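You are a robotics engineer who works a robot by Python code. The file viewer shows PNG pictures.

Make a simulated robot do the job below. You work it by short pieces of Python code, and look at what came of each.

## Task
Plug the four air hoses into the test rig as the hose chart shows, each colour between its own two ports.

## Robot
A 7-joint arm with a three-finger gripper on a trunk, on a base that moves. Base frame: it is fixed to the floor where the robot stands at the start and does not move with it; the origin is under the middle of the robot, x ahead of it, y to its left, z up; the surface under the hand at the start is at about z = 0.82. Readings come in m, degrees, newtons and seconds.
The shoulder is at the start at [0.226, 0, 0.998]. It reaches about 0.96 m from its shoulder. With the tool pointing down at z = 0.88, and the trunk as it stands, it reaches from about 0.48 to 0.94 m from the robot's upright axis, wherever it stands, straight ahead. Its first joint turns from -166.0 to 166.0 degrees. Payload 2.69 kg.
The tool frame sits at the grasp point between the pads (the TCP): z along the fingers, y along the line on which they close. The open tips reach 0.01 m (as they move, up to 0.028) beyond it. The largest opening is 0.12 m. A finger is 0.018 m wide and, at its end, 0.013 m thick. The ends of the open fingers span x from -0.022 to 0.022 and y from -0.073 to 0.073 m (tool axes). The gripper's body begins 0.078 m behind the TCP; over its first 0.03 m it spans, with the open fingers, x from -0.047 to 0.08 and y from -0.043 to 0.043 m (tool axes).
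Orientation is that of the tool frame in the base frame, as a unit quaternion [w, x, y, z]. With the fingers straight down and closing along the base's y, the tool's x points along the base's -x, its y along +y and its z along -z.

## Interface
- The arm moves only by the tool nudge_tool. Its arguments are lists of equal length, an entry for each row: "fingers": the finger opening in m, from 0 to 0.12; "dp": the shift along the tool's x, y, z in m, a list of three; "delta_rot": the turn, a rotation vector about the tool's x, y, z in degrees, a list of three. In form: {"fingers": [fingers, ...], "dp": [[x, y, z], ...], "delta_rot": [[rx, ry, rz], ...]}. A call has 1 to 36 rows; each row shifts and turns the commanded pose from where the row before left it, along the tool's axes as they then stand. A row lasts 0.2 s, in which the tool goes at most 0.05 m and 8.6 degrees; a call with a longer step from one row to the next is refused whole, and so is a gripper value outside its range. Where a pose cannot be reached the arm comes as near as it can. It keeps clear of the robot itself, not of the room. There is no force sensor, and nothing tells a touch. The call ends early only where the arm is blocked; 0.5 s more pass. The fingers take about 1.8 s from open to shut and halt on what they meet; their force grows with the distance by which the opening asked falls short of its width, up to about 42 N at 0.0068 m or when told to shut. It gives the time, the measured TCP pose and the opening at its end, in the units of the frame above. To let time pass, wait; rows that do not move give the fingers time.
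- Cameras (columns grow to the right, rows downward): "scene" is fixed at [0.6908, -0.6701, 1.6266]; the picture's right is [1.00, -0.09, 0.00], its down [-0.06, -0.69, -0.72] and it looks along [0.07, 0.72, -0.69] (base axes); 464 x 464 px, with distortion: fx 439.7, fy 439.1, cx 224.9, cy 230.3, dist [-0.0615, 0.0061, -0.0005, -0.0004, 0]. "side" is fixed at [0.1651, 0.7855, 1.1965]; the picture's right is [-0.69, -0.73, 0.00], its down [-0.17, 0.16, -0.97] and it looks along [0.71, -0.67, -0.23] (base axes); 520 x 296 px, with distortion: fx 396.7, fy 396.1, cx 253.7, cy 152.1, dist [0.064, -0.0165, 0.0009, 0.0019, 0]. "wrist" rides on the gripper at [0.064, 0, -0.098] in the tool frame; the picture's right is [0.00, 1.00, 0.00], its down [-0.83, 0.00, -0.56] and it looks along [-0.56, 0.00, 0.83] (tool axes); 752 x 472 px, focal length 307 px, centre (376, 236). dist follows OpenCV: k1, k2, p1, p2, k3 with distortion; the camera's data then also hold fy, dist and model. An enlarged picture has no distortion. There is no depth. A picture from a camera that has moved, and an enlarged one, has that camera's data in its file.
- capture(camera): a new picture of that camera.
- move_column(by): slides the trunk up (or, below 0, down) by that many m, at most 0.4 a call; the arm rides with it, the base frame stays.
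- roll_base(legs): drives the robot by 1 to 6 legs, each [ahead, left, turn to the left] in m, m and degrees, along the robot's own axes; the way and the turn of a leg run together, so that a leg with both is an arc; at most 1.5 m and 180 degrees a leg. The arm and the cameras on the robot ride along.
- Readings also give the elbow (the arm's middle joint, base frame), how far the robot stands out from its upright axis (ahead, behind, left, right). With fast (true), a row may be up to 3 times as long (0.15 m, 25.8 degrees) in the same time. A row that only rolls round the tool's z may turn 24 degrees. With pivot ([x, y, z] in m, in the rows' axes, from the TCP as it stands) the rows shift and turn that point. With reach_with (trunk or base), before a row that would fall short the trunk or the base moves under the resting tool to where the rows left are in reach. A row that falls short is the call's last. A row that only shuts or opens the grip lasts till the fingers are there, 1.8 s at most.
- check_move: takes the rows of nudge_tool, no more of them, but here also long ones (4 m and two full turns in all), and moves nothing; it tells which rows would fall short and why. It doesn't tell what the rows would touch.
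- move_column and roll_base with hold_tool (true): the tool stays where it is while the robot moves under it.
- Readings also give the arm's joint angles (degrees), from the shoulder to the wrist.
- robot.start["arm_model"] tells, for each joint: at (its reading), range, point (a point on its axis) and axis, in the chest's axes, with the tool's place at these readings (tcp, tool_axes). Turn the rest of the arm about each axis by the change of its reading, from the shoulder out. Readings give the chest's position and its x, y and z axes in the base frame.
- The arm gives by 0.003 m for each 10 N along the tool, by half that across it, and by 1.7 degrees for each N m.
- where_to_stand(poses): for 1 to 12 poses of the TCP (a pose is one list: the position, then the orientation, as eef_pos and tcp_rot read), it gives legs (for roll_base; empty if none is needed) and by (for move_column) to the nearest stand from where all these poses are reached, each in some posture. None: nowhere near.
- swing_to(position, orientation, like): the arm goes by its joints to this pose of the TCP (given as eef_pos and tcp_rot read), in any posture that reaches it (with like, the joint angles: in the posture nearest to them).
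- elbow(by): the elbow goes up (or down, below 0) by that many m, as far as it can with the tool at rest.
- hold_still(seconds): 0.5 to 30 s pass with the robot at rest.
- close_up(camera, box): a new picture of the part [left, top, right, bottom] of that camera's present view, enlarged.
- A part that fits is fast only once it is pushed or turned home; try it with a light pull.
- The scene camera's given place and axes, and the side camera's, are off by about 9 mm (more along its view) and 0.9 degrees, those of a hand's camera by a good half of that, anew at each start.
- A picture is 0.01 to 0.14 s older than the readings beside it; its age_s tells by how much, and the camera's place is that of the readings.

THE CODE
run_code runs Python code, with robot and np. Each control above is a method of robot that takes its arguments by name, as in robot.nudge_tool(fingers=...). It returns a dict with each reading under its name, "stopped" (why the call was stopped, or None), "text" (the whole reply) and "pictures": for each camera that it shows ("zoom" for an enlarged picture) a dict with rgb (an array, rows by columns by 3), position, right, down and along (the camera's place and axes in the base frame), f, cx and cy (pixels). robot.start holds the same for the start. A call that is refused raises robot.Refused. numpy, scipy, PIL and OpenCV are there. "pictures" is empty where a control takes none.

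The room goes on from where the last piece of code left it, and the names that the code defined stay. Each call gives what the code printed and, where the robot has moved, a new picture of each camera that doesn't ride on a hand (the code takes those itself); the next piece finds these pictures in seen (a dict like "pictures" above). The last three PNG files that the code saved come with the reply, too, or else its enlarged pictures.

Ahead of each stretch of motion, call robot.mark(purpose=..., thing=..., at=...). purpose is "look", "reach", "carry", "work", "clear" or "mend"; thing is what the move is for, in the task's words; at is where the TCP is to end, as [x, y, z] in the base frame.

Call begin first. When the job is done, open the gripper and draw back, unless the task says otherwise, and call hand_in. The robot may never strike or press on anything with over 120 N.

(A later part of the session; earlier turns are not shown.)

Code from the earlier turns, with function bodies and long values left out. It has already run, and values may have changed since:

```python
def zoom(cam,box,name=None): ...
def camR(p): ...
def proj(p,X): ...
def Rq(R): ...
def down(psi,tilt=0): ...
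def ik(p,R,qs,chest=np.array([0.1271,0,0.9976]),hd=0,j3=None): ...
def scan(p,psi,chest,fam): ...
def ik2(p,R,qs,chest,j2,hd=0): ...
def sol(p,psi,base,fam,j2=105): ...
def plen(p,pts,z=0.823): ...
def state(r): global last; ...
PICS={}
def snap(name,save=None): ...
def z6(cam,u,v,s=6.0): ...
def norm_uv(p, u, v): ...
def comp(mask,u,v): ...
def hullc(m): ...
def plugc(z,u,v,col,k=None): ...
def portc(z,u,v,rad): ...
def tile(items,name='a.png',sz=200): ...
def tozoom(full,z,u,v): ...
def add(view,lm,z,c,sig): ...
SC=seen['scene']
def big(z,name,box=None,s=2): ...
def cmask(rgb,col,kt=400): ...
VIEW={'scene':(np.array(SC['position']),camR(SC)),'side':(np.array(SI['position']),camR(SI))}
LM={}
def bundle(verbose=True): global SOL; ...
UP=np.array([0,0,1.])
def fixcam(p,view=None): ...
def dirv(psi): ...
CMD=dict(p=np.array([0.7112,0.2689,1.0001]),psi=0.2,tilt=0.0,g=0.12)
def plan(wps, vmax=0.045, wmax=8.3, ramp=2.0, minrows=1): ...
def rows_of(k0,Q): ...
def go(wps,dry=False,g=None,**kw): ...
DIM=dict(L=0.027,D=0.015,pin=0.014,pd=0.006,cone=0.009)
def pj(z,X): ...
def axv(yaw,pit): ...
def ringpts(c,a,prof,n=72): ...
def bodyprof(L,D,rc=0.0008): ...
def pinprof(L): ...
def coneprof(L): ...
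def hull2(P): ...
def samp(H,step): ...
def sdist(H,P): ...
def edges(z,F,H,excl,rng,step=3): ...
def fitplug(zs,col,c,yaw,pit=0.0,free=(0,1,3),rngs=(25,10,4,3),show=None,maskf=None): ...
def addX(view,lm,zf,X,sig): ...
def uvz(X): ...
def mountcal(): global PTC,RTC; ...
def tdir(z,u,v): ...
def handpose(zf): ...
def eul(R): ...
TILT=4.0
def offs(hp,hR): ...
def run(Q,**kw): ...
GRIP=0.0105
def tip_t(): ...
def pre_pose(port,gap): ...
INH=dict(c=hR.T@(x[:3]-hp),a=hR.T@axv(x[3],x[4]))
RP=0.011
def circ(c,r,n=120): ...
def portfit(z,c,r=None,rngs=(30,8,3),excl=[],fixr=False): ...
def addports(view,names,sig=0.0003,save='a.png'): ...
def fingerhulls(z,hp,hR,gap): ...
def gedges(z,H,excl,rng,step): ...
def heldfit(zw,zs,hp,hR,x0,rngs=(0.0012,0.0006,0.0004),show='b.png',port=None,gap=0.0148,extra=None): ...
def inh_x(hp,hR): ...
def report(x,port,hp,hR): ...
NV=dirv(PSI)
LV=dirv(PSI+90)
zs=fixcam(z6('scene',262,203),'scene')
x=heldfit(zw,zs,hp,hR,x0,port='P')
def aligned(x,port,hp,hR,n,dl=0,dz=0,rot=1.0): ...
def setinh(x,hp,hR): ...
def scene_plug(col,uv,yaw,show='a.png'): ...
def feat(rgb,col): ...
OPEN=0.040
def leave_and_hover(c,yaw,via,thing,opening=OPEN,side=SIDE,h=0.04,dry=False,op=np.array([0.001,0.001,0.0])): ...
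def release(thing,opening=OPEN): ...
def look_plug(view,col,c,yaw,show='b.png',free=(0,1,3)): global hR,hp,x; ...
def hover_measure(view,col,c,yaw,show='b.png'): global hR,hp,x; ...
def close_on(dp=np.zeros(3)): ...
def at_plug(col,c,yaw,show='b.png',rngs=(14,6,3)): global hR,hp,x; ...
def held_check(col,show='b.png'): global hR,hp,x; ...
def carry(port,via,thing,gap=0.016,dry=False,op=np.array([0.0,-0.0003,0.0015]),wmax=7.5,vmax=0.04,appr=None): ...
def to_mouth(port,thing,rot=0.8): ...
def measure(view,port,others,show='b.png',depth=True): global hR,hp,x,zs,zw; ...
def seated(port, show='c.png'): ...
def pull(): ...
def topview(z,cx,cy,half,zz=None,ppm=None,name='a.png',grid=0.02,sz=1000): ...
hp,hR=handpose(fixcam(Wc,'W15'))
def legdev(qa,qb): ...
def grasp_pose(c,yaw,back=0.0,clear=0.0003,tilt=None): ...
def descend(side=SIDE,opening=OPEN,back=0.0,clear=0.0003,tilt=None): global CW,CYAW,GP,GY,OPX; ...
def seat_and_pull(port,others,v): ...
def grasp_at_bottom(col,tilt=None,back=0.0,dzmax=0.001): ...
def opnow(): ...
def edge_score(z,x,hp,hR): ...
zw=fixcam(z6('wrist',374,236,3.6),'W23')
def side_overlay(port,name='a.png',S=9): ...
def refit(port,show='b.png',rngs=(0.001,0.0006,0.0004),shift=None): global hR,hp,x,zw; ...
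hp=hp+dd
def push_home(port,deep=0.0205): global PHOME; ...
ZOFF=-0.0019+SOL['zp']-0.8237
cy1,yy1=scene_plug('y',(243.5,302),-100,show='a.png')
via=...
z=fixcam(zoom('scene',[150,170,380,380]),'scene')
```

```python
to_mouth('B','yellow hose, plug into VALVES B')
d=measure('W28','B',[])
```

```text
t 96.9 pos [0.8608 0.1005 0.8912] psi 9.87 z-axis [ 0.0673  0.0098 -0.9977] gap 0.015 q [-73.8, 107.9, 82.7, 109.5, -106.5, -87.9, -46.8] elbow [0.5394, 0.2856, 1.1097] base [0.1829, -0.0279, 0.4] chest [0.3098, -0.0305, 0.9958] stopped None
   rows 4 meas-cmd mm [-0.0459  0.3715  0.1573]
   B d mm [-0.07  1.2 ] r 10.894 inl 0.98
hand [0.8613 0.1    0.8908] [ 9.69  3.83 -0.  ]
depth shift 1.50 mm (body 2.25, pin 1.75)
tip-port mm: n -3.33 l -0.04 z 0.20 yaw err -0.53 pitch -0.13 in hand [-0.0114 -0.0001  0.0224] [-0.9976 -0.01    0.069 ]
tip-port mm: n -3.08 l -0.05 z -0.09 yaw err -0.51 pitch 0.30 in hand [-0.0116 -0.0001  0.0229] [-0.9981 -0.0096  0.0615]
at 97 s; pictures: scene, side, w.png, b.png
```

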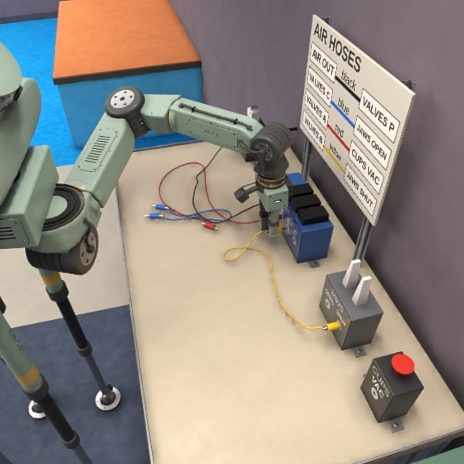

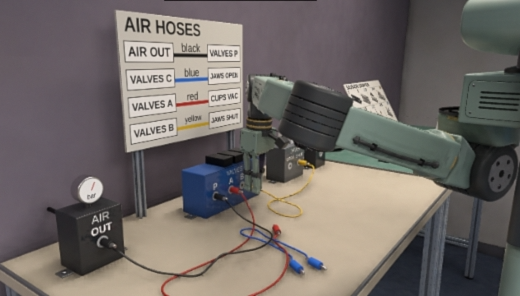

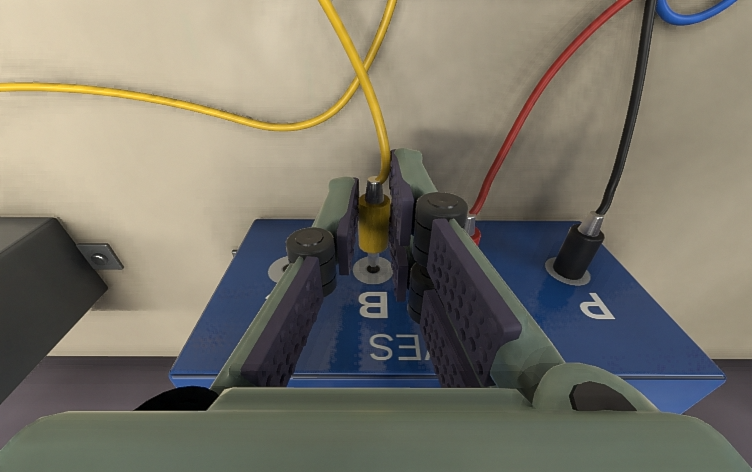

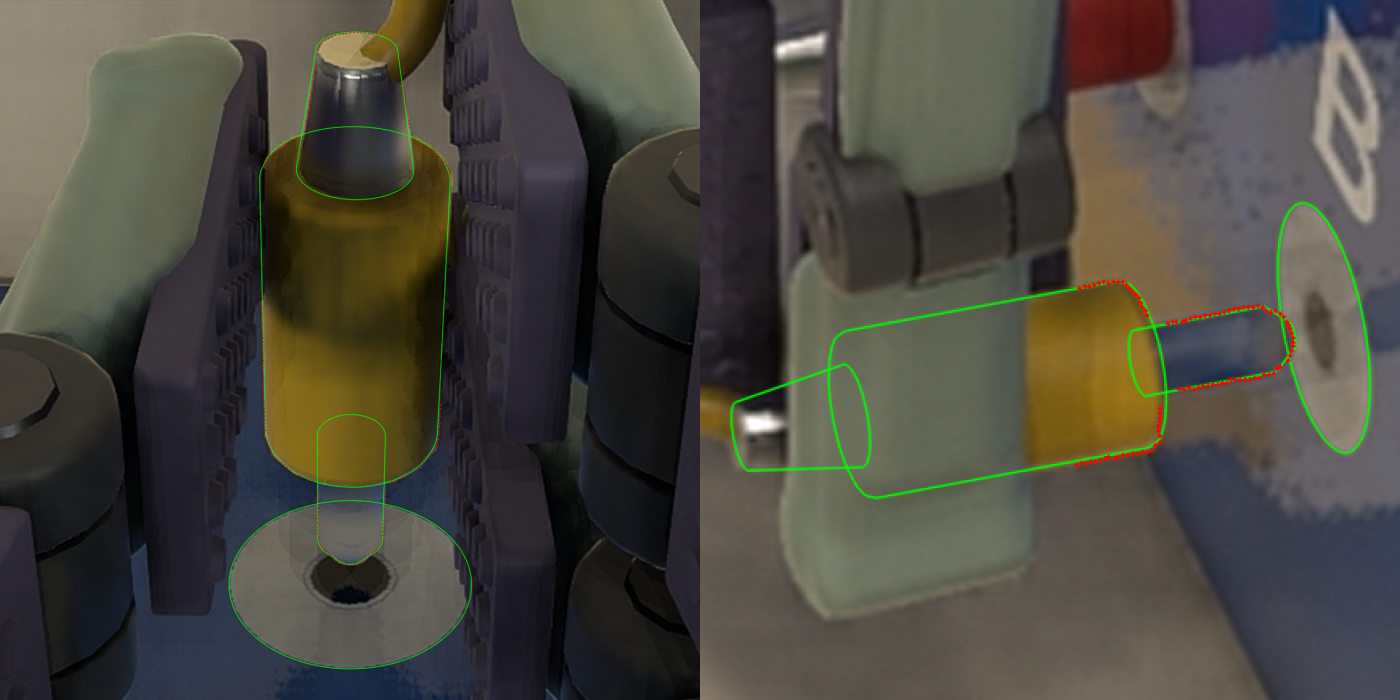

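```python
seat_and_pull('B',[],'W29')
z=fixcam(z6('scene',195,215,4),'scene');_=topview(z,0.68,0.22,0.15,zz=0.821,name='c.png',grid=0.02)
```

```text
t 98.0 pos [0.8716 0.1022 0.8918] psi 10.09 z-axis [ 0.065   0.0138 -0.9978] gap 0.015 q [-72.4, 107.7, 83.2, 107.5, -106.1, -88.2, -46.4] elbow [0.549, 0.2843, 1.1129] base [0.1829, -0.0279, 0.4] chest [0.3096, -0.0304, 0.9958] stopped None
   rows 3 meas-cmd mm [0.3331 0.2455 0.6706]
lag at 7.5 mm: -0.4
t 98.8 pos [0.8787 0.1024 0.8918] psi 10.21 z-axis [ 0.055   0.0129 -0.9984] gap 0.015 q [-70.8, 107.4, 83.8, 105.2, -106.1, -89.1, -45.6] elbow [0.5525, 0.2815, 1.1097] base [0.1827, -0.0279, 0.4] chest [0.3074, -0.031, 0.997] stopped None
   rows 3 meas-cmd mm [-5.3829 -1.734   0.6706]
lag at end: 5.6
numpy/_core/fromnumeric.py:3860: RuntimeWarning: Mean of empty slice.
  return _methods._mean(a, axis=axis, dtype=dtype,
numpy/_core/_methods.py:144: RuntimeWarning: invalid value encountered in divide
  ret = ret.dtype.type(ret / rcount)
numpy/_core/_methods.py:144: RuntimeWarning: invalid value encountered in scalar divide
  ret = ret.dtype.type(ret / rcount)
   B d mm [0.35 1.5 ] r 7.398 inl nan
   (not used)
hand [0.8797 0.1031 0.8914] [10.07  3.28  0.09]
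depth shift 1.75 mm (body 3.25, pin 1.75)
tip-port mm: n 14.59 l 0.22 z 0.20 yaw err -0.25 pitch -2.59 in hand [-0.0109 -0.      0.0214] [-0.9947 -0.0119  0.1022]
tip-port mm: n 14.57 l 0.20 z 0.14 yaw err -0.30 pitch -2.76 in hand [-0.0108 -0.      0.0214] [-0.9944 -0.0127  0.1052]
t 99.5 pos [0.878  0.1029 0.8904] psi 10.11 z-axis [ 0.0752  0.0127 -0.9971] gap 0.015 q [-71.8, 107.6, 83.9, 106.7, -105.5, -87.6, -46.1] elbow [0.5493, 0.2841, 1.1083] base [0.1833, -0.0279, 0.4] chest [0.3084, -0.0301, 0.9987] stopped None
   rows 2 meas-cmd mm [ 2.494   0.2246 -0.7294]
   B d mm [-0.59  0.08] r 10.241 inl 0.93
   (not used)
hand [0.8785 0.1016 0.8901] [10.09  4.25 -0.03]
depth shift 1.00 mm (body 0.75, pin 0.50)
tip-port mm: n 13.18 l -1.09 z 0.43 yaw err -0.30 pitch -0.65 in hand [-0.0109 -0.      0.0216] [-0.9963 -0.0128  0.0854]
tip-port mm: n 13.17 l -1.09 z 0.67 yaw err -0.29 pitch -0.30 in hand [-0.0109 -0.      0.0215] [-0.9968 -0.0127  0.0792]
after pull n = 13.17
at 99 s; pictures: scene, side, w.png, b.png, c.png
```

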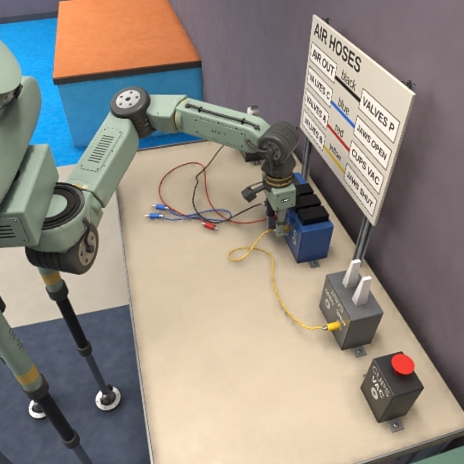

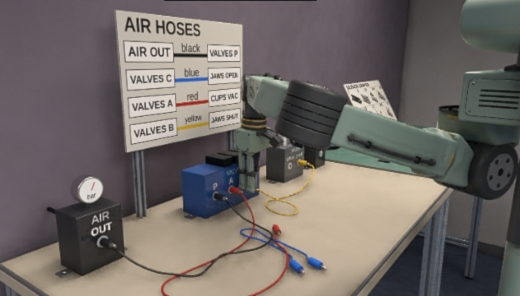

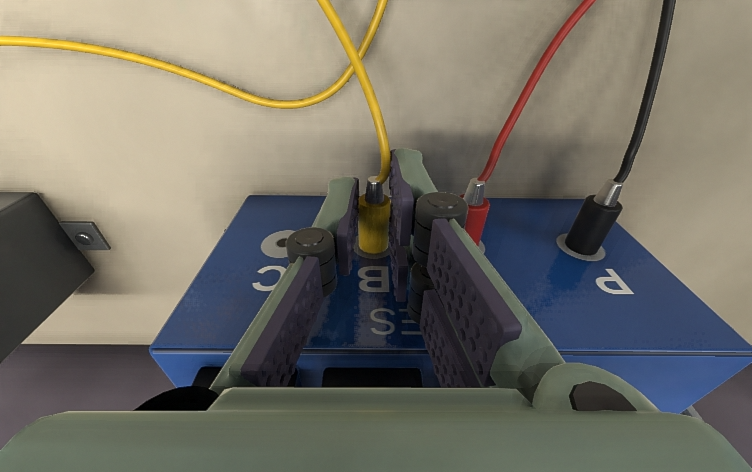

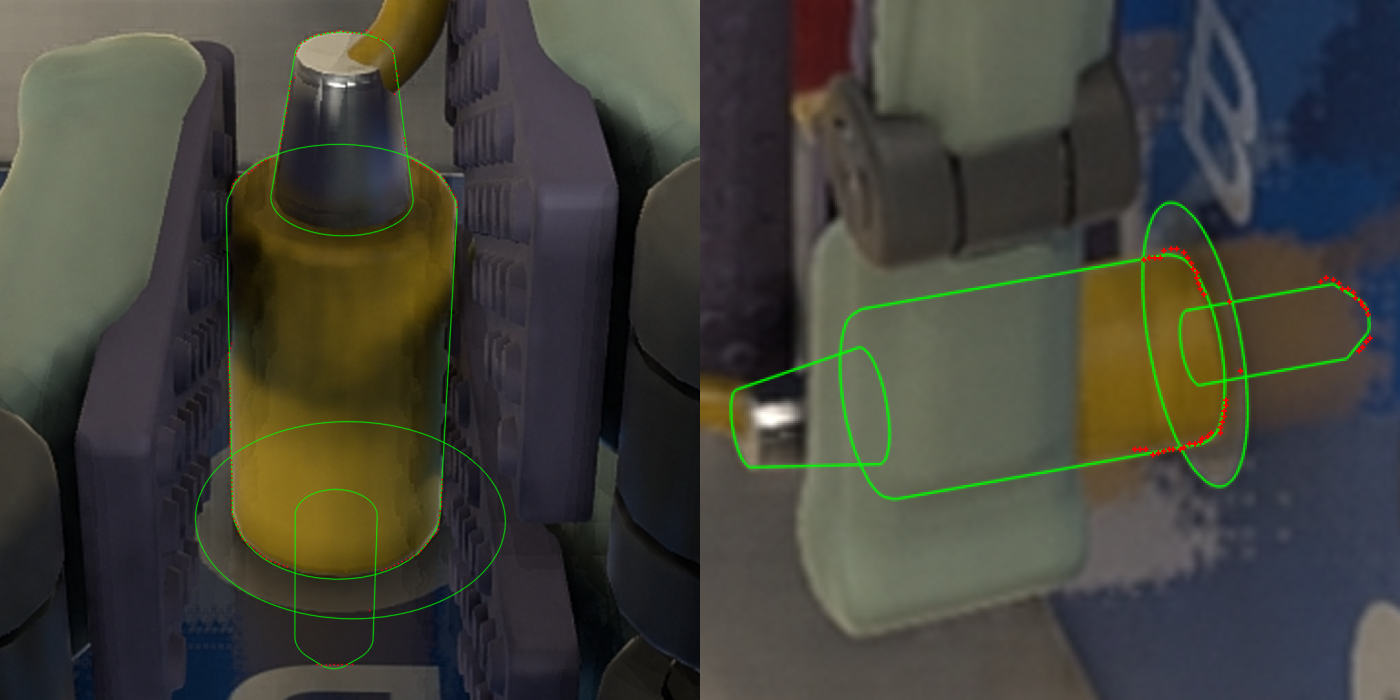

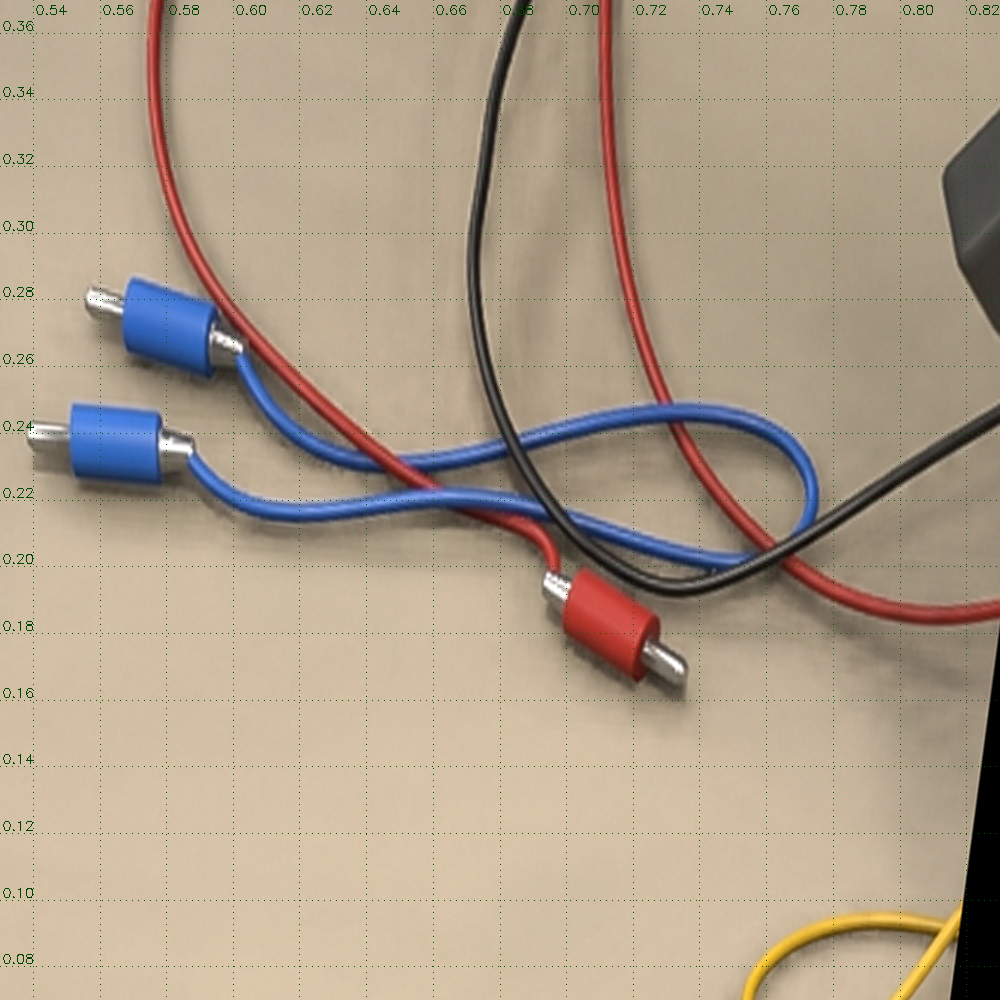

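```python
ZOFF=-0.0019+SOL['zp']-0.8237;print(ZOFF)
cb1,yb1=scene_plug('b',(154,216),177,show='a.png');cb2,yb2=scene_plug('b',(161,207),161,show='b.png')
b_=last['robot x, y, heading']
gp=grasp_pose(cb1,yb1)
for j2 in(85,95,105,115): print(j2,sol(gp+dirv(yb1+90)*0.006,yb1-360,b_[:2],'B',j2))
for yw in(yb1-360,yb1-357,yb1-354):
    c0=CMD['p'];g=grasp_pose(cb1,yw)+dirv(yw+90)*0.006
    wp=[(c0+UP*0.03-NV*0.008,CMD['psi'],0.032),(c0+UP*0.06-NV*0.04,CMD['psi']-10,0.032),(np.array([0.68,0.19,0.95]),-110,0.032),(g+UP*0.035,yw,0.032,TILT),(g,yw,0.032,TILT)]
    print(round(yw,1),end=' ');go(wp,dry=True,g=0.032)
```

```text
3.6915525194469723e-06
b [0.5659 0.2314 0.8256] 174.14762871866208
b [0.5822 0.2662 0.8256] 161.8730832798166
85 (array([-124,   85,   71,  140, -102, -106,  169]), np.float64(0.0))
95 (array([-127,   95,   75,  140, -105,  -96,  172]), np.float64(0.0))
105 (array([-130,  105,   78,  140, -109,  -86,  175]), np.float64(0.0))
115 (array([-132,  115,   81,  140, -113,  -77,  178]), np.float64(0.0))
-185.9 28 rows every row is in reach
-182.9 28 rows every row is in reach
-179.9 27 rows every row is in reach
at 99 s; pictures: scene, side, a.png, b.png
```

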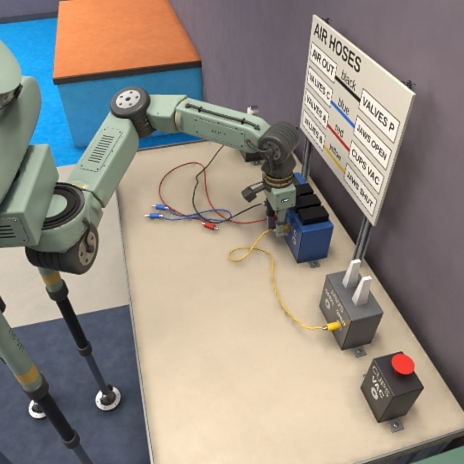

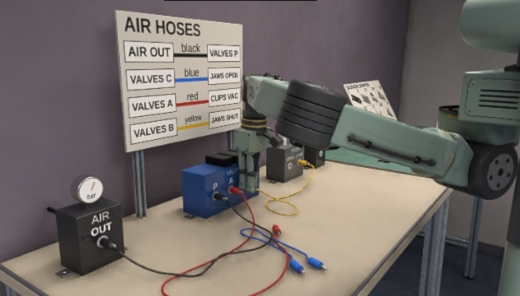

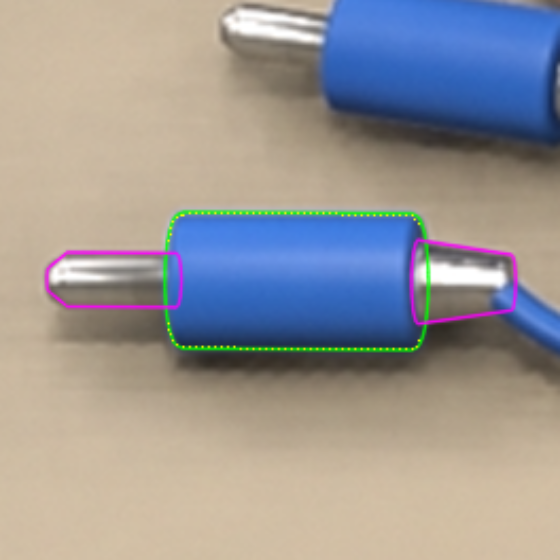

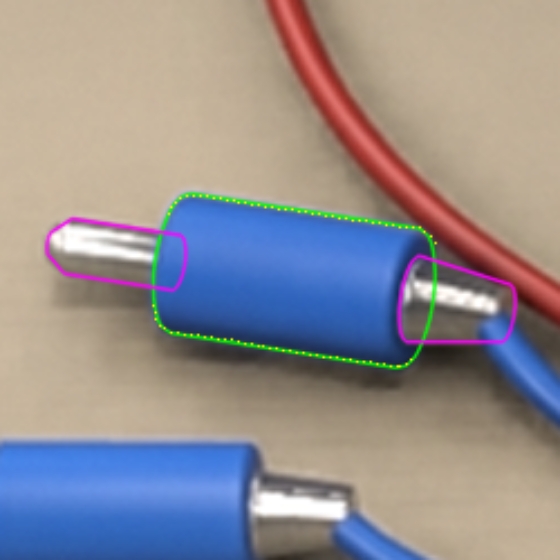

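```python
COL='b';OB=0.032
release('yellow hose, plug in VALVES B',OB)
ywt=yb1-360+4.0
r=leave_and_hover(cb1,ywt,[(np.array([0.68,0.19,0.95]),-110,OB)],'blue hose, first plug',opening=OB,side=0.0055,op=np.array([0,0,-ZOFF+0.001]),h=0.03)
hover_measure('W30','b',cb1,yb1)
big(z6('wrist',350,170,2.5),'a.png',s=1.5)
```

```text
t 100.2 pos [0.8748 0.1025 0.8917] psi 10.11 z-axis [ 0.0752  0.0127 -0.9971] gap 0.0313 q [-71.9, 107.7, 83.7, 107.0, -105.6, -87.6, -46.3] elbow [0.55, 0.2853, 1.1101] base [0.1829, -0.0279, 0.4] chest [0.3076, -0.0301, 0.9993] stopped None
   rows 1 meas-cmd mm [-0.706  -0.1754  0.5706]
t 105.9 pos [0.5761 0.2265 0.8806] psi 177.93 z-axis [-0.068  -0.0008 -0.9977] gap 0.0313 q [-118.8, 87.6, 64.9, 135.0, -108.1, -113.0, 163.0] elbow [0.265, 0.3001, 0.9869] base [0.1829, -0.0279, 0.4] chest [0.3087, -0.0303, 0.9876] stopped None
   rows 26 meas-cmd mm [-0.4205  0.9458  0.136 ]
z est [0.8806 0.8803 0.8809] size says dz 2.1 spread [0.01 0.01]
plug [0.5662 0.2331 0.8256] yaw 174.35 vs expected [0.3212 1.6631 0.    ] in tool [-0.0079 -0.0073  0.0557] hand [0.5777 0.2255 0.8806] [177.82   4.02   0.22]
at 106 s; pictures: scene, side, w.png, b.png, a.png
```

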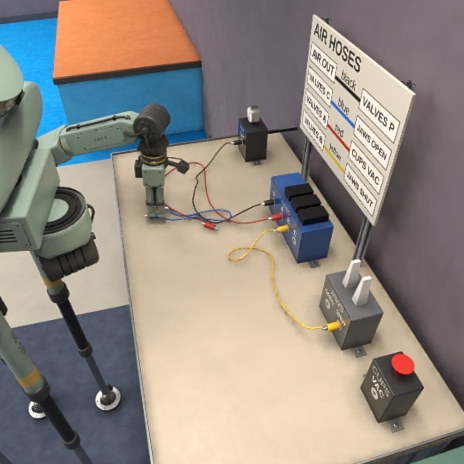

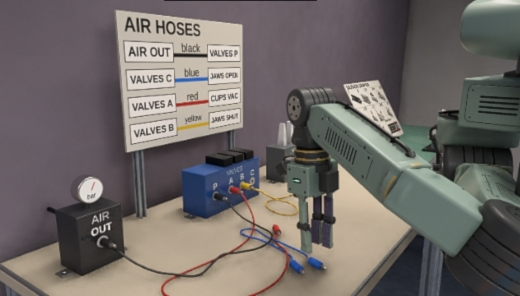

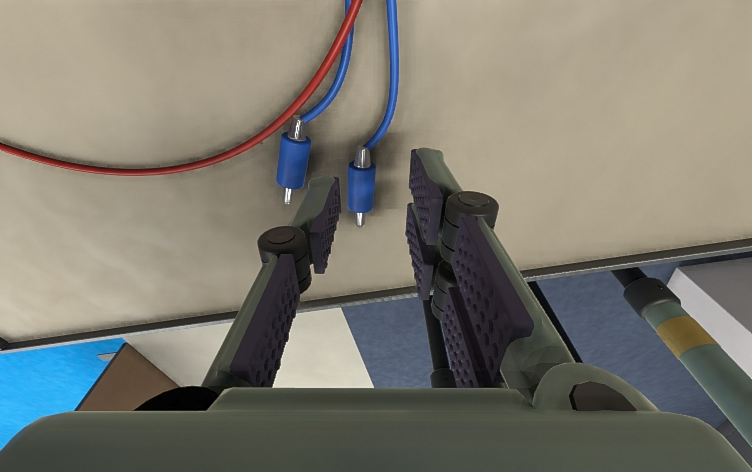

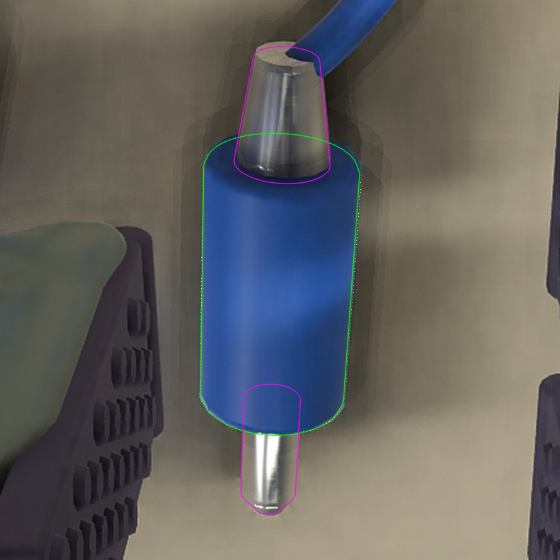

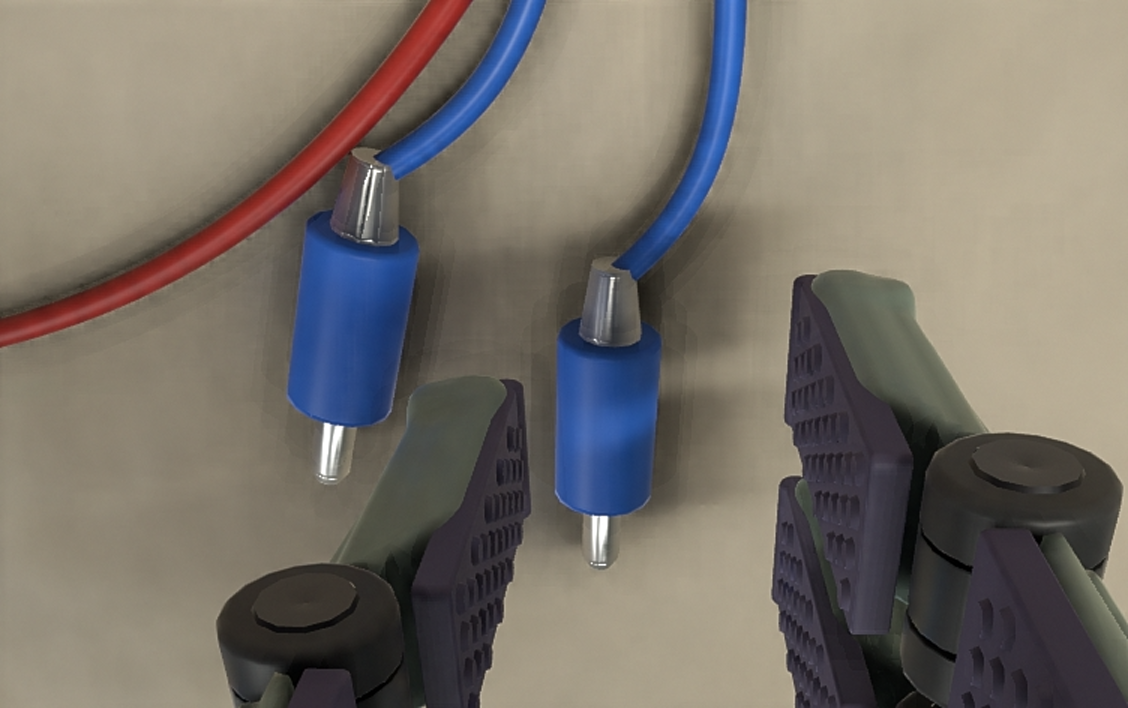

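```python
r=descend(side=0.0052,opening=OB,clear=0.001)
grasp_at_bottom('b')
z=fixcam(z6('scene',195,215,4),'scene');_=topview(z,0.68,0.22,0.15,zz=0.821,name='c.png',grid=0.02)
```

```text
wanted in tool [-0.0091  0.      0.0248]
t 107.0 pos [0.5751 0.2266 0.8511] psi 174.71 z-axis [-0.07    0.0012 -0.9975] gap 0.0313 q [-119.1, 83.3, 68.1, 136.9, -102.9, -113.7, 166.5] elbow [0.2632, 0.297, 0.9574] base [0.1829, -0.0279, 0.4] chest [0.3075, -0.0299, 0.9864] stopped None
   rows 4 meas-cmd mm [-0.2126 -0.2493  1.5672]
spread [0.01 0.   0.01] in tool [-0.0079 -0.0055  0.0245] yaw rel -0.27 hand [0.5747 0.2259 0.8502] [174.65   4.06   0.15]
shift mm [ 1.7219  5.4002 -0.5423]
t 107.7 pos [0.5773 0.2326 0.8496] psi 174.60 z-axis [-0.07    0.0013 -0.9975] gap 0.0145 q [-119.0, 83.2, 68.4, 135.9, -102.2, -113.8, 167.6] elbow [0.2616, 0.2972, 0.9574] base [0.1829, -0.0279, 0.4] chest [0.3075, -0.0299, 0.9864] stopped None
   rows 2 meas-cmd mm [0.2655 0.3505 0.6095]
[[-11.5, -0.1, 24.1], [-11.5, -0.1, 24.1], [-11.5, -0.1, 24.1], [-11.5, -0.1, 24.1], [-11.5, -0.1, 24.1]]
{'c': array([-0.0115, -0.0001,  0.0241]), 'a': array([-0.9975, -0.0026,  0.07  ])} hand [0.5773 0.2316 0.8491] [174.57   4.02   0.27]
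at 108 s; pictures: scene, side, a.png, b.png, c.png
```

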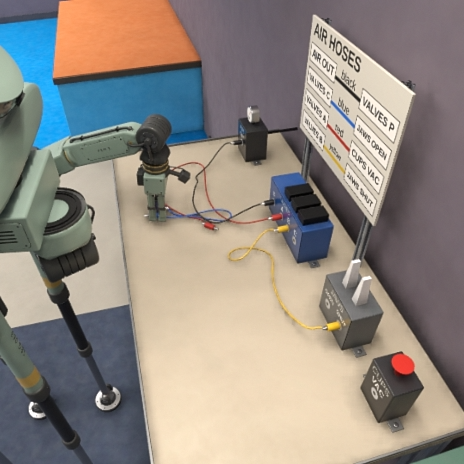

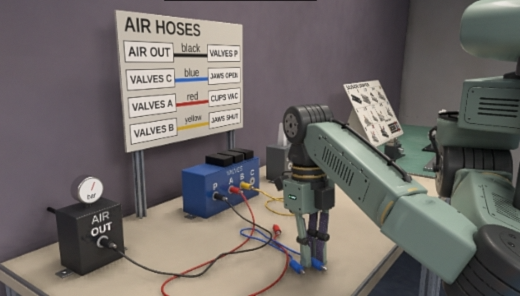

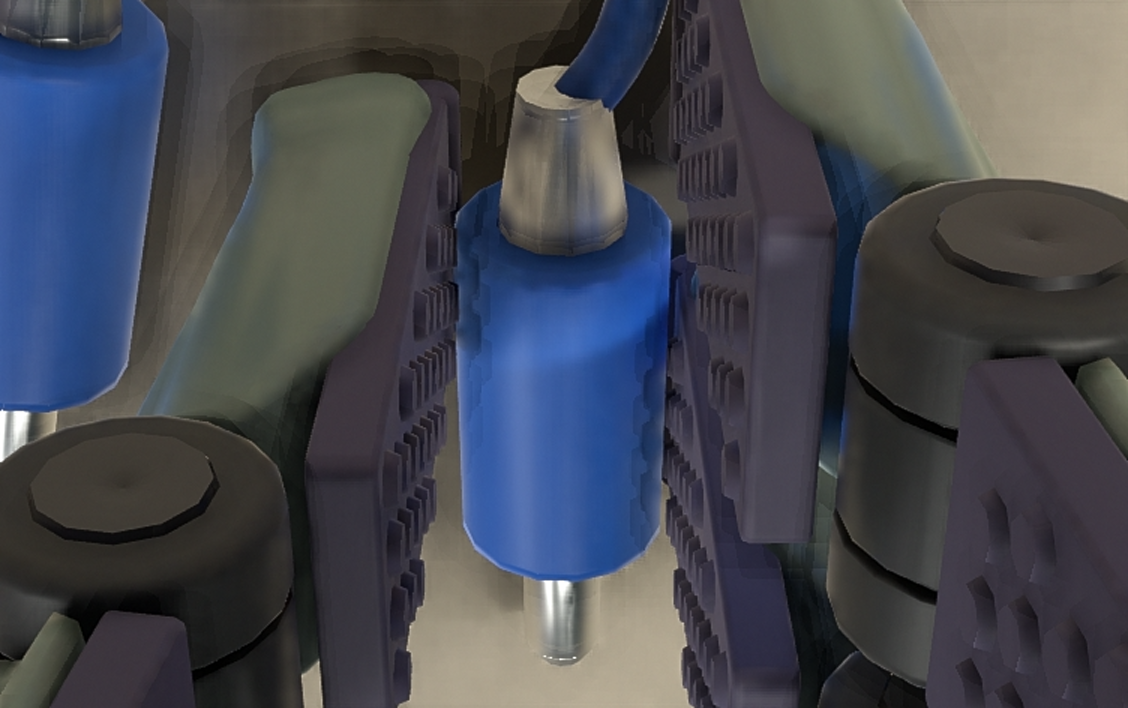

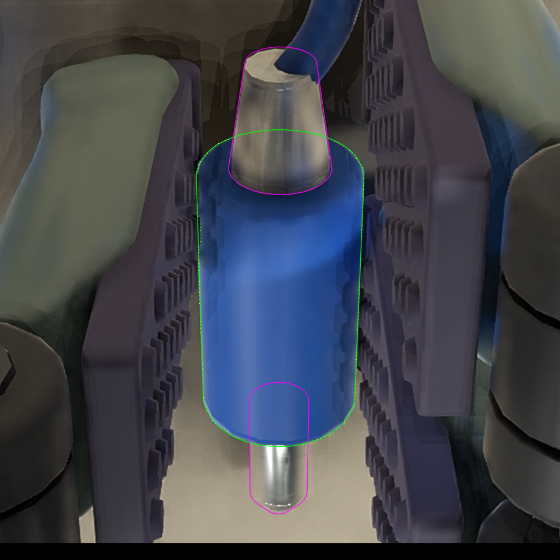

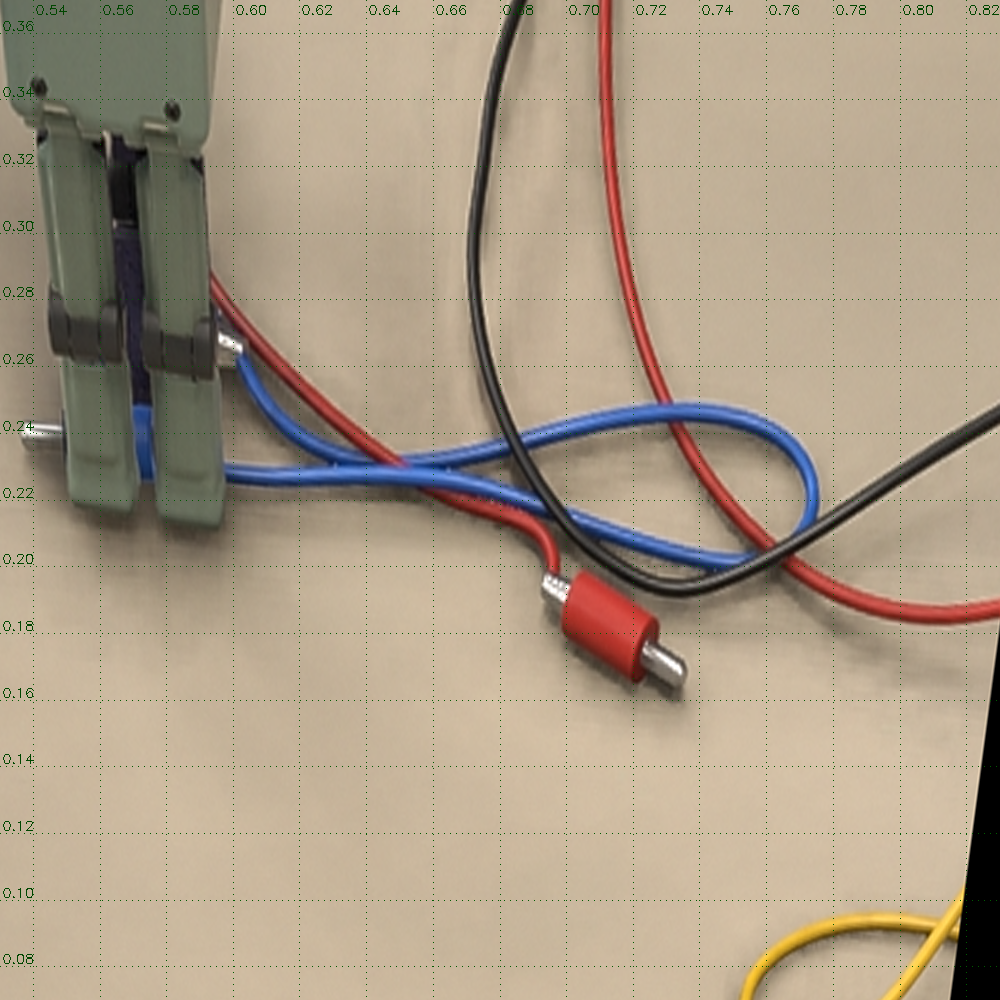

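```python
via=[(np.array([0.615,0.20,0.935]),-163,GRIP),(np.array([0.685,0.135,0.985]),-122,GRIP),(np.array([0.765,0.075,0.965]),-65,GRIP)]
ap=-NV*0.033+UP*0.022-LV*0.004
Q=carry('C',via,'',dry=True,op=opnow(),appr=ap)
print(np.round(np.linalg.norm(Q[:,:3]-UP*0.024-np.array([0.755,0.205,0.82]),axis=1),2))
r=carry('C',via,'blue hose, plug to VALVES C',op=opnow(),appr=ap,vmax=0.03)
d=measure('W31','C',[])
z=fixcam(z6('scene',205,225,3.3),'scene');_=topview(z,0.70,0.18,0.18,zz=0.821,name='c.png',grid=0.02)
```

```text
29 rows every row is in reach
[0.18 0.18 0.18 0.17 0.17 0.16 0.17 0.17 0.17 0.17 0.17 0.17 0.17 0.17 0.17 0.17 0.18 0.18 0.18 0.18 0.18 0.19 0.19 0.19 0.19 0.19 0.19 0.19 0.19]
t 114.3 pos [0.8567 0.0526 0.8911] psi 9.76 z-axis [ 0.0693  0.0099 -0.9975] gap 0.0145 q [-69.5, 106.9, 79.9, 112.2, -106.2, -90.1, -54.2] elbow [0.5614, 0.2768, 1.099] base [0.1829, -0.0279, 0.4] chest [0.3097, -0.0308, 0.9865] stopped None
   rows 30 meas-cmd mm [ 0.3518 -0.4552 -0.3224]
   C d mm [-1.12  0.42] r 11.021 inl 0.95
hand [0.8566 0.0522 0.8912] [ 9.82  3.96 -0.13]
depth shift 1.50 mm (body 1.50, pin 2.00)
tip-port mm: n -15.78 l -1.79 z -1.37 yaw err -1.41 pitch -0.96 in hand [-0.0114 -0.0002  0.0241] [-0.9959 -0.0274  0.086 ]
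tip-port mm: n -15.92 l -1.82 z -1.73 yaw err -1.49 pitch -2.07 in hand [-0.0113 -0.0002  0.0239] [-0.994  -0.0287  0.1051]
at 114 s; pictures: scene, side, w.png, b.png, c.png
```

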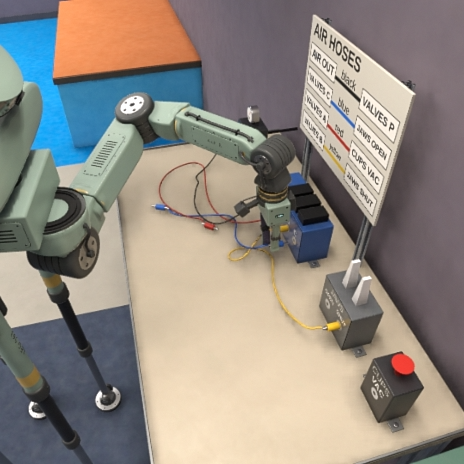

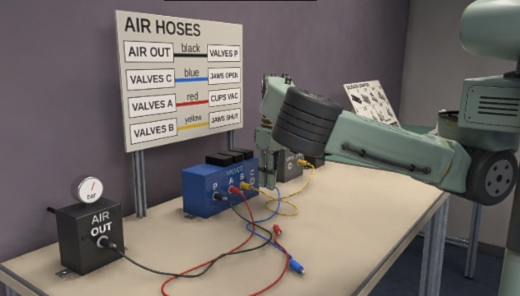

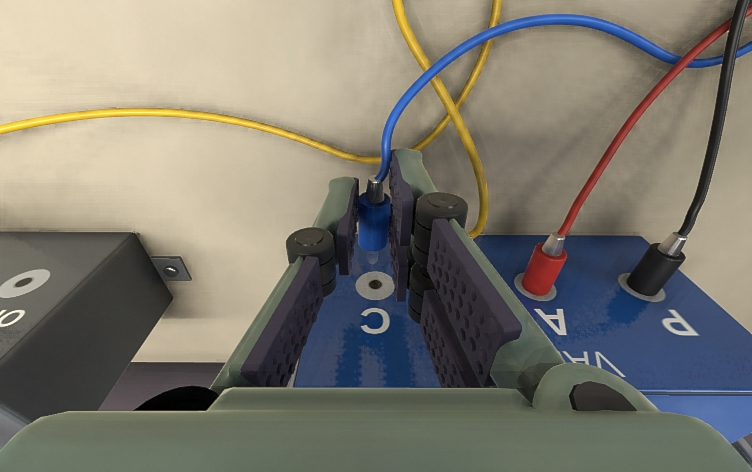

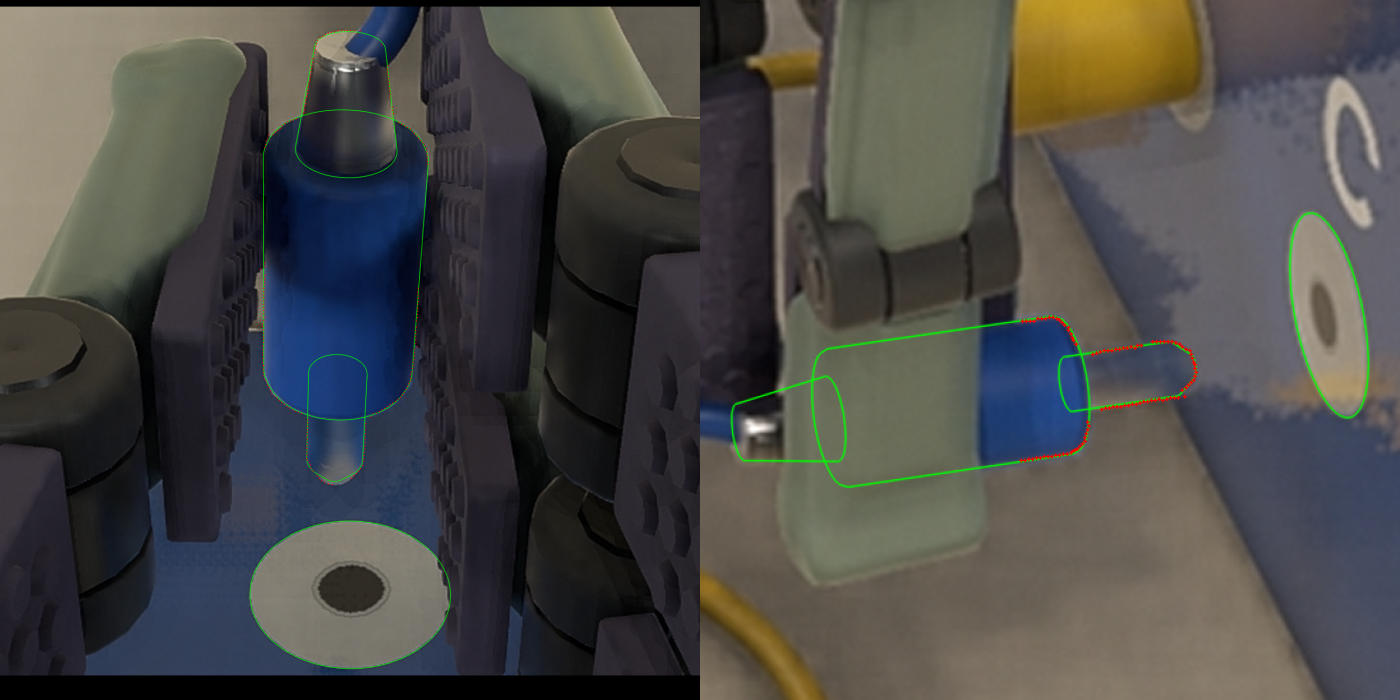

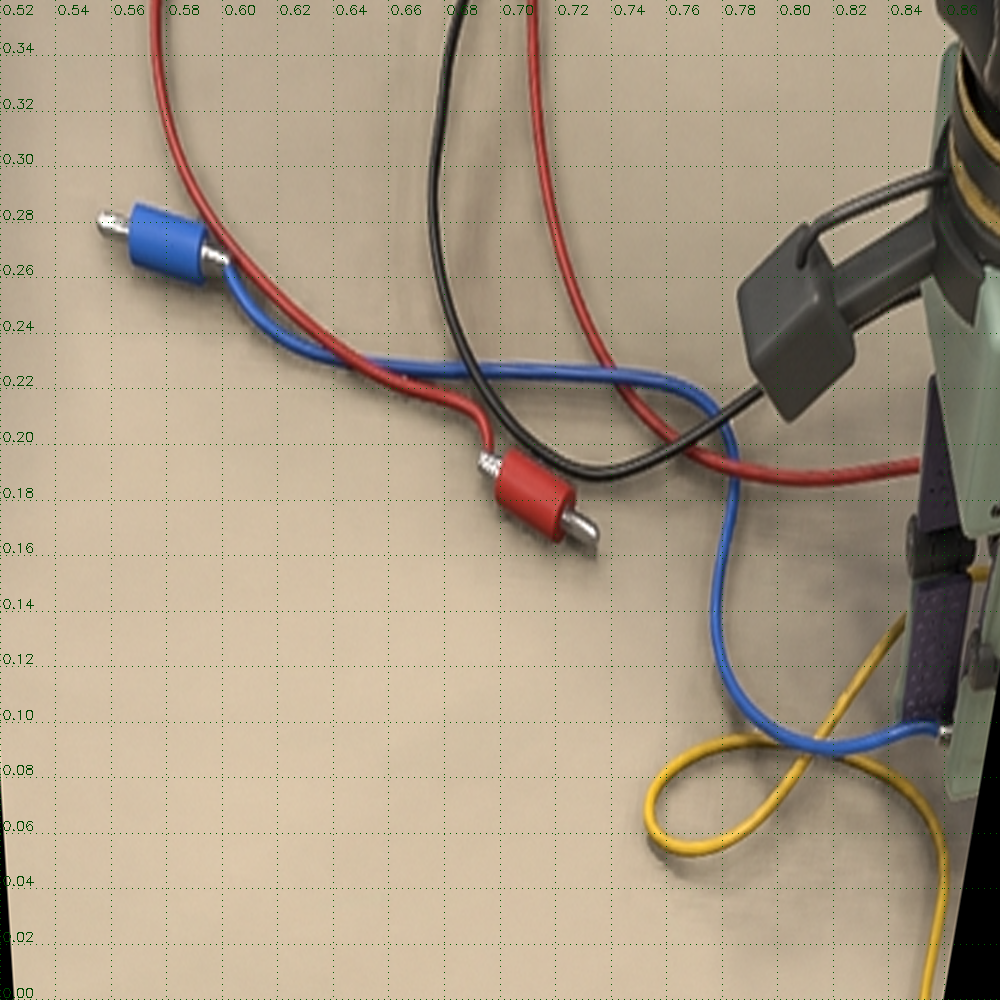

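```python
to_mouth('C','blue hose, plug into VALVES C',rot=0.75)
d=measure('W32','C',[])
```

```text
t 115.3 pos [0.8674 0.0553 0.8918] psi 10.57 z-axis [ 0.0909  0.0144 -0.9958] gap 0.0145 q [-68.8, 106.8, 80.2, 110.8, -105.0, -89.6, -54.3] elbow [0.5642, 0.2759, 1.0969] base [0.1829, -0.0279, 0.4] chest [0.3098, -0.0308, 0.9864] stopped None
   rows 4 meas-cmd mm [-1.3719 -0.91   -0.2719]
   C d mm [-1.11 -1.43] r 10.990 inl 0.98
hand [0.8694 0.0548 0.8907] [10.51  5.42 -0.21]
depth shift 0.75 mm (body 0.50, pin 0.75)
tip-port mm: n -3.13 l -0.77 z 0.26 yaw err -0.62 pitch -0.02 in hand [-0.0111 -0.0002  0.0235] [-0.9952 -0.0256  0.0948]
tip-port mm: n -3.28 l -0.79 z 0.19 yaw err -0.66 pitch -0.48 in hand [-0.011  -0.0002  0.0234] [-0.9944 -0.0262  0.1028]
at 115 s; pictures: scene, side, w.png, b.png
```

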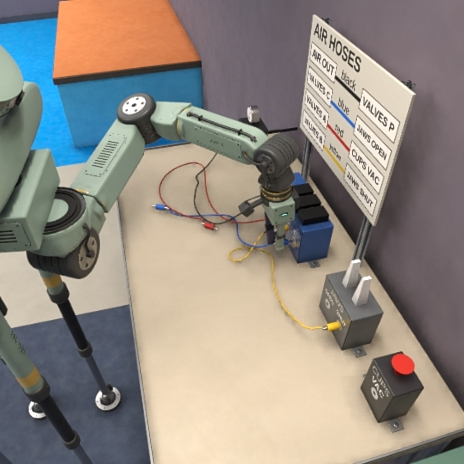

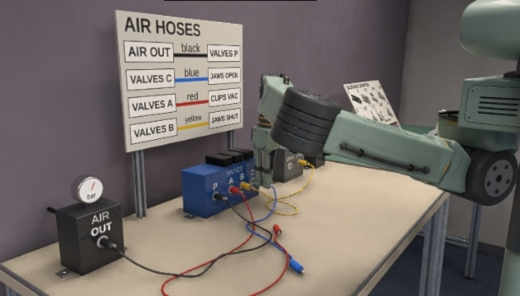

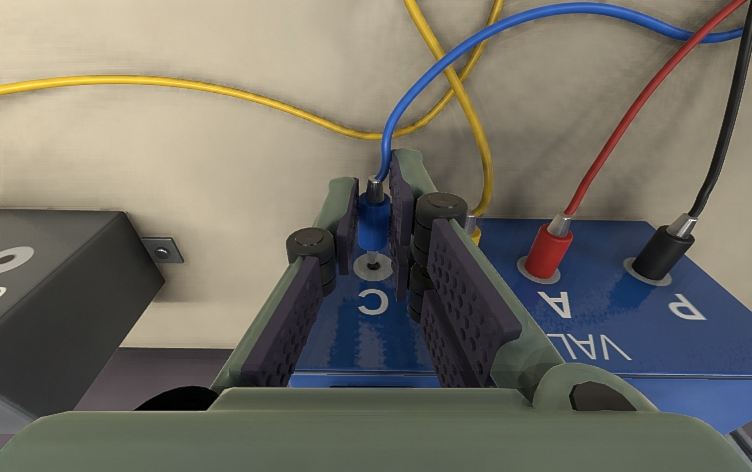

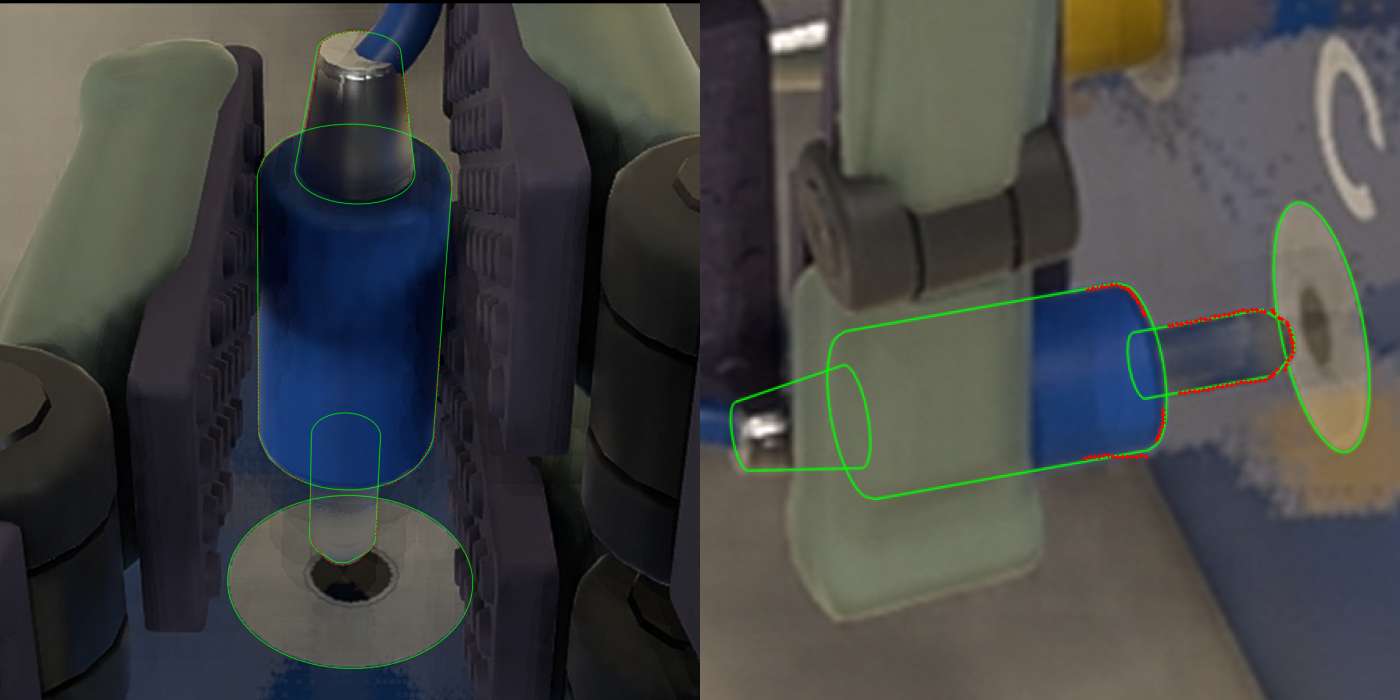

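```python
def measure(view,port,others,show='b.png'):
    global x,hp,hR,zw,zs
    snap(view,'w.png')
    P_=PICS[view];VIEW[view]=(np.array(P_['position']),camR(P_));f0=fixcam(P_);hp,hR=handpose(f0);x0=inh_x(hp,hR);inside=((x0[:3]-LM[port])@NV)>-0.02
    for lm in [port]+others:
        u,v=proj(f0,LM[lm]);zf=fixcam(z6('wrist',u,v));a=axv(x0[3],x0[4])
        ex=[hull2(pj(zf,ringpts(x0[:3],a,[(s_,r_+0.0008) for s_,r_ in pr],24))) for pr in([bodyprof(DIM['L'],DIM['D'])]+([] if inside else [pinprof(DIM['L'])]))]+fingerhulls(zf,hp,hR,0.014)
        c0=LM[lm]
        if inside and lm==port:
            sh=x0[:3]+a*DIM['L']/2;dv=sh-zf['position'];c0=zf['position']+dv*((LM[lm]-zf['position'])@NV)/(dv@NV)
        c,r_,q,H=portfit(zf,c0,excl=ex,rngs=(14,7,3) if inside and lm==port else (40,10,3),fixr=inside and lm==port);print('  ',lm,'d mm',np.round([(c-LM[lm])@LV*1e3,(c-LM[lm])[2]*1e3],2),'r %.3f'%(r_*1e3),'inl %.2f'%q)
        if abs(r_-RP)<0.0005 and q>0.5: addX(view,lm,zf,c,0.0003 if not inside else 0.0006)
        else: print('   (not used)')
    bundle(False)
    v_=view if view in SOL['C'] else None
    zw=fixcam(z6('wrist',374,236,3.6),v_);hp,hR=handpose(zw);x0=inh_x(hp,hR)
    zs=fixcam(z6('scene',*proj(fixcam(SC,'scene'),x0[:3]+NV*0.01)),'scene')
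    print('hand',hp,np.round(eul(hR),2));return refit(port,show)
seat_and_pull('C',[],'W33')
z=fixcam(z6('scene',205,222),'scene');_=topview(z,0.71,0.2,0.07,zz=0.821,name='c.png',grid=0.01)
```

```text
t 116.3 pos [0.8779 0.0569 0.8913] psi 11.03 z-axis [ 0.0943  0.0212 -0.9953] gap 0.0145 q [-67.6, 106.8, 80.8, 109.1, -104.2, -89.8, -54.1] elbow [0.5722, 0.2725, 1.0994] base [0.1829, -0.0279, 0.4] chest [0.3096, -0.0309, 0.9865] stopped None
   rows 3 meas-cmd mm [-1.3663 -1.8956 -0.583 ]
lag at 7.5 mm: 0.2
t 117.2 pos [0.8858 0.0586 0.8928] psi 10.78 z-axis [ 0.0784  0.0195 -0.9967] gap 0.0145 q [-66.1, 106.2, 82.2, 106.7, -104.1, -90.1, -52.9] elbow [0.5825, 0.2706, 1.0986] base [0.1827, -0.0279, 0.4] chest [0.3077, -0.0318, 0.9937] stopped None
   rows 3 meas-cmd mm [-6.2823 -2.3752  0.917 ]
lag at end: 5.1
   C d mm [-0.13  0.82] r 11.000 inl 0.96
hand [0.8861 0.0579 0.8919] [10.72  4.5   0.36]
depth shift 1.50 mm (body 1.50, pin -1.50)
tip-port mm: n 13.82 l -0.00 z 0.39 yaw err -0.28 pitch -0.83 in hand [-0.011  -0.0002  0.0233] [-0.9954 -0.0241  0.0928]
tip-port mm: n 13.88 l -0.01 z 0.29 yaw err -0.29 pitch -0.77 in hand [-0.0111 -0.0002  0.0235] [-0.9955 -0.0242  0.0916]
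t 117.9 pos [0.886  0.0595 0.8922] psi 10.91 z-axis [ 0.0941  0.023  -0.9953] gap 0.0145 q [-66.8, 106.1, 81.7, 108.0, -103.4, -89.5, -53.5] elbow [0.5769, 0.2735, 1.0988] base [0.1832, -0.0279, 0.4] chest [0.3095, -0.0313, 0.9934] stopped None
   rows 2 meas-cmd mm [ 2.4946 -0.0165  0.317 ]
   C d mm [1.46 0.22] r 11.000 inl 1.00
hand [0.8856 0.0579 0.8913] [10.91  5.61  0.2 ]
depth shift 1.25 mm (body 1.50, pin 4.00)
tip-port mm: n 13.81 l 0.07 z 0.97 yaw err -0.09 pitch 1.61 in hand [-0.0112 -0.0001  0.0236] [-0.9973 -0.0238  0.0698]
tip-port mm: n 14.01 l 0.05 z 0.75 yaw err -0.11 pitch 1.90 in hand [-0.0113 -0.0002  0.024 ] [-0.9976 -0.0243  0.0648]
after pull n = 14.01
at 118 s; pictures: scene, side, w.png, b.png, c.png
```

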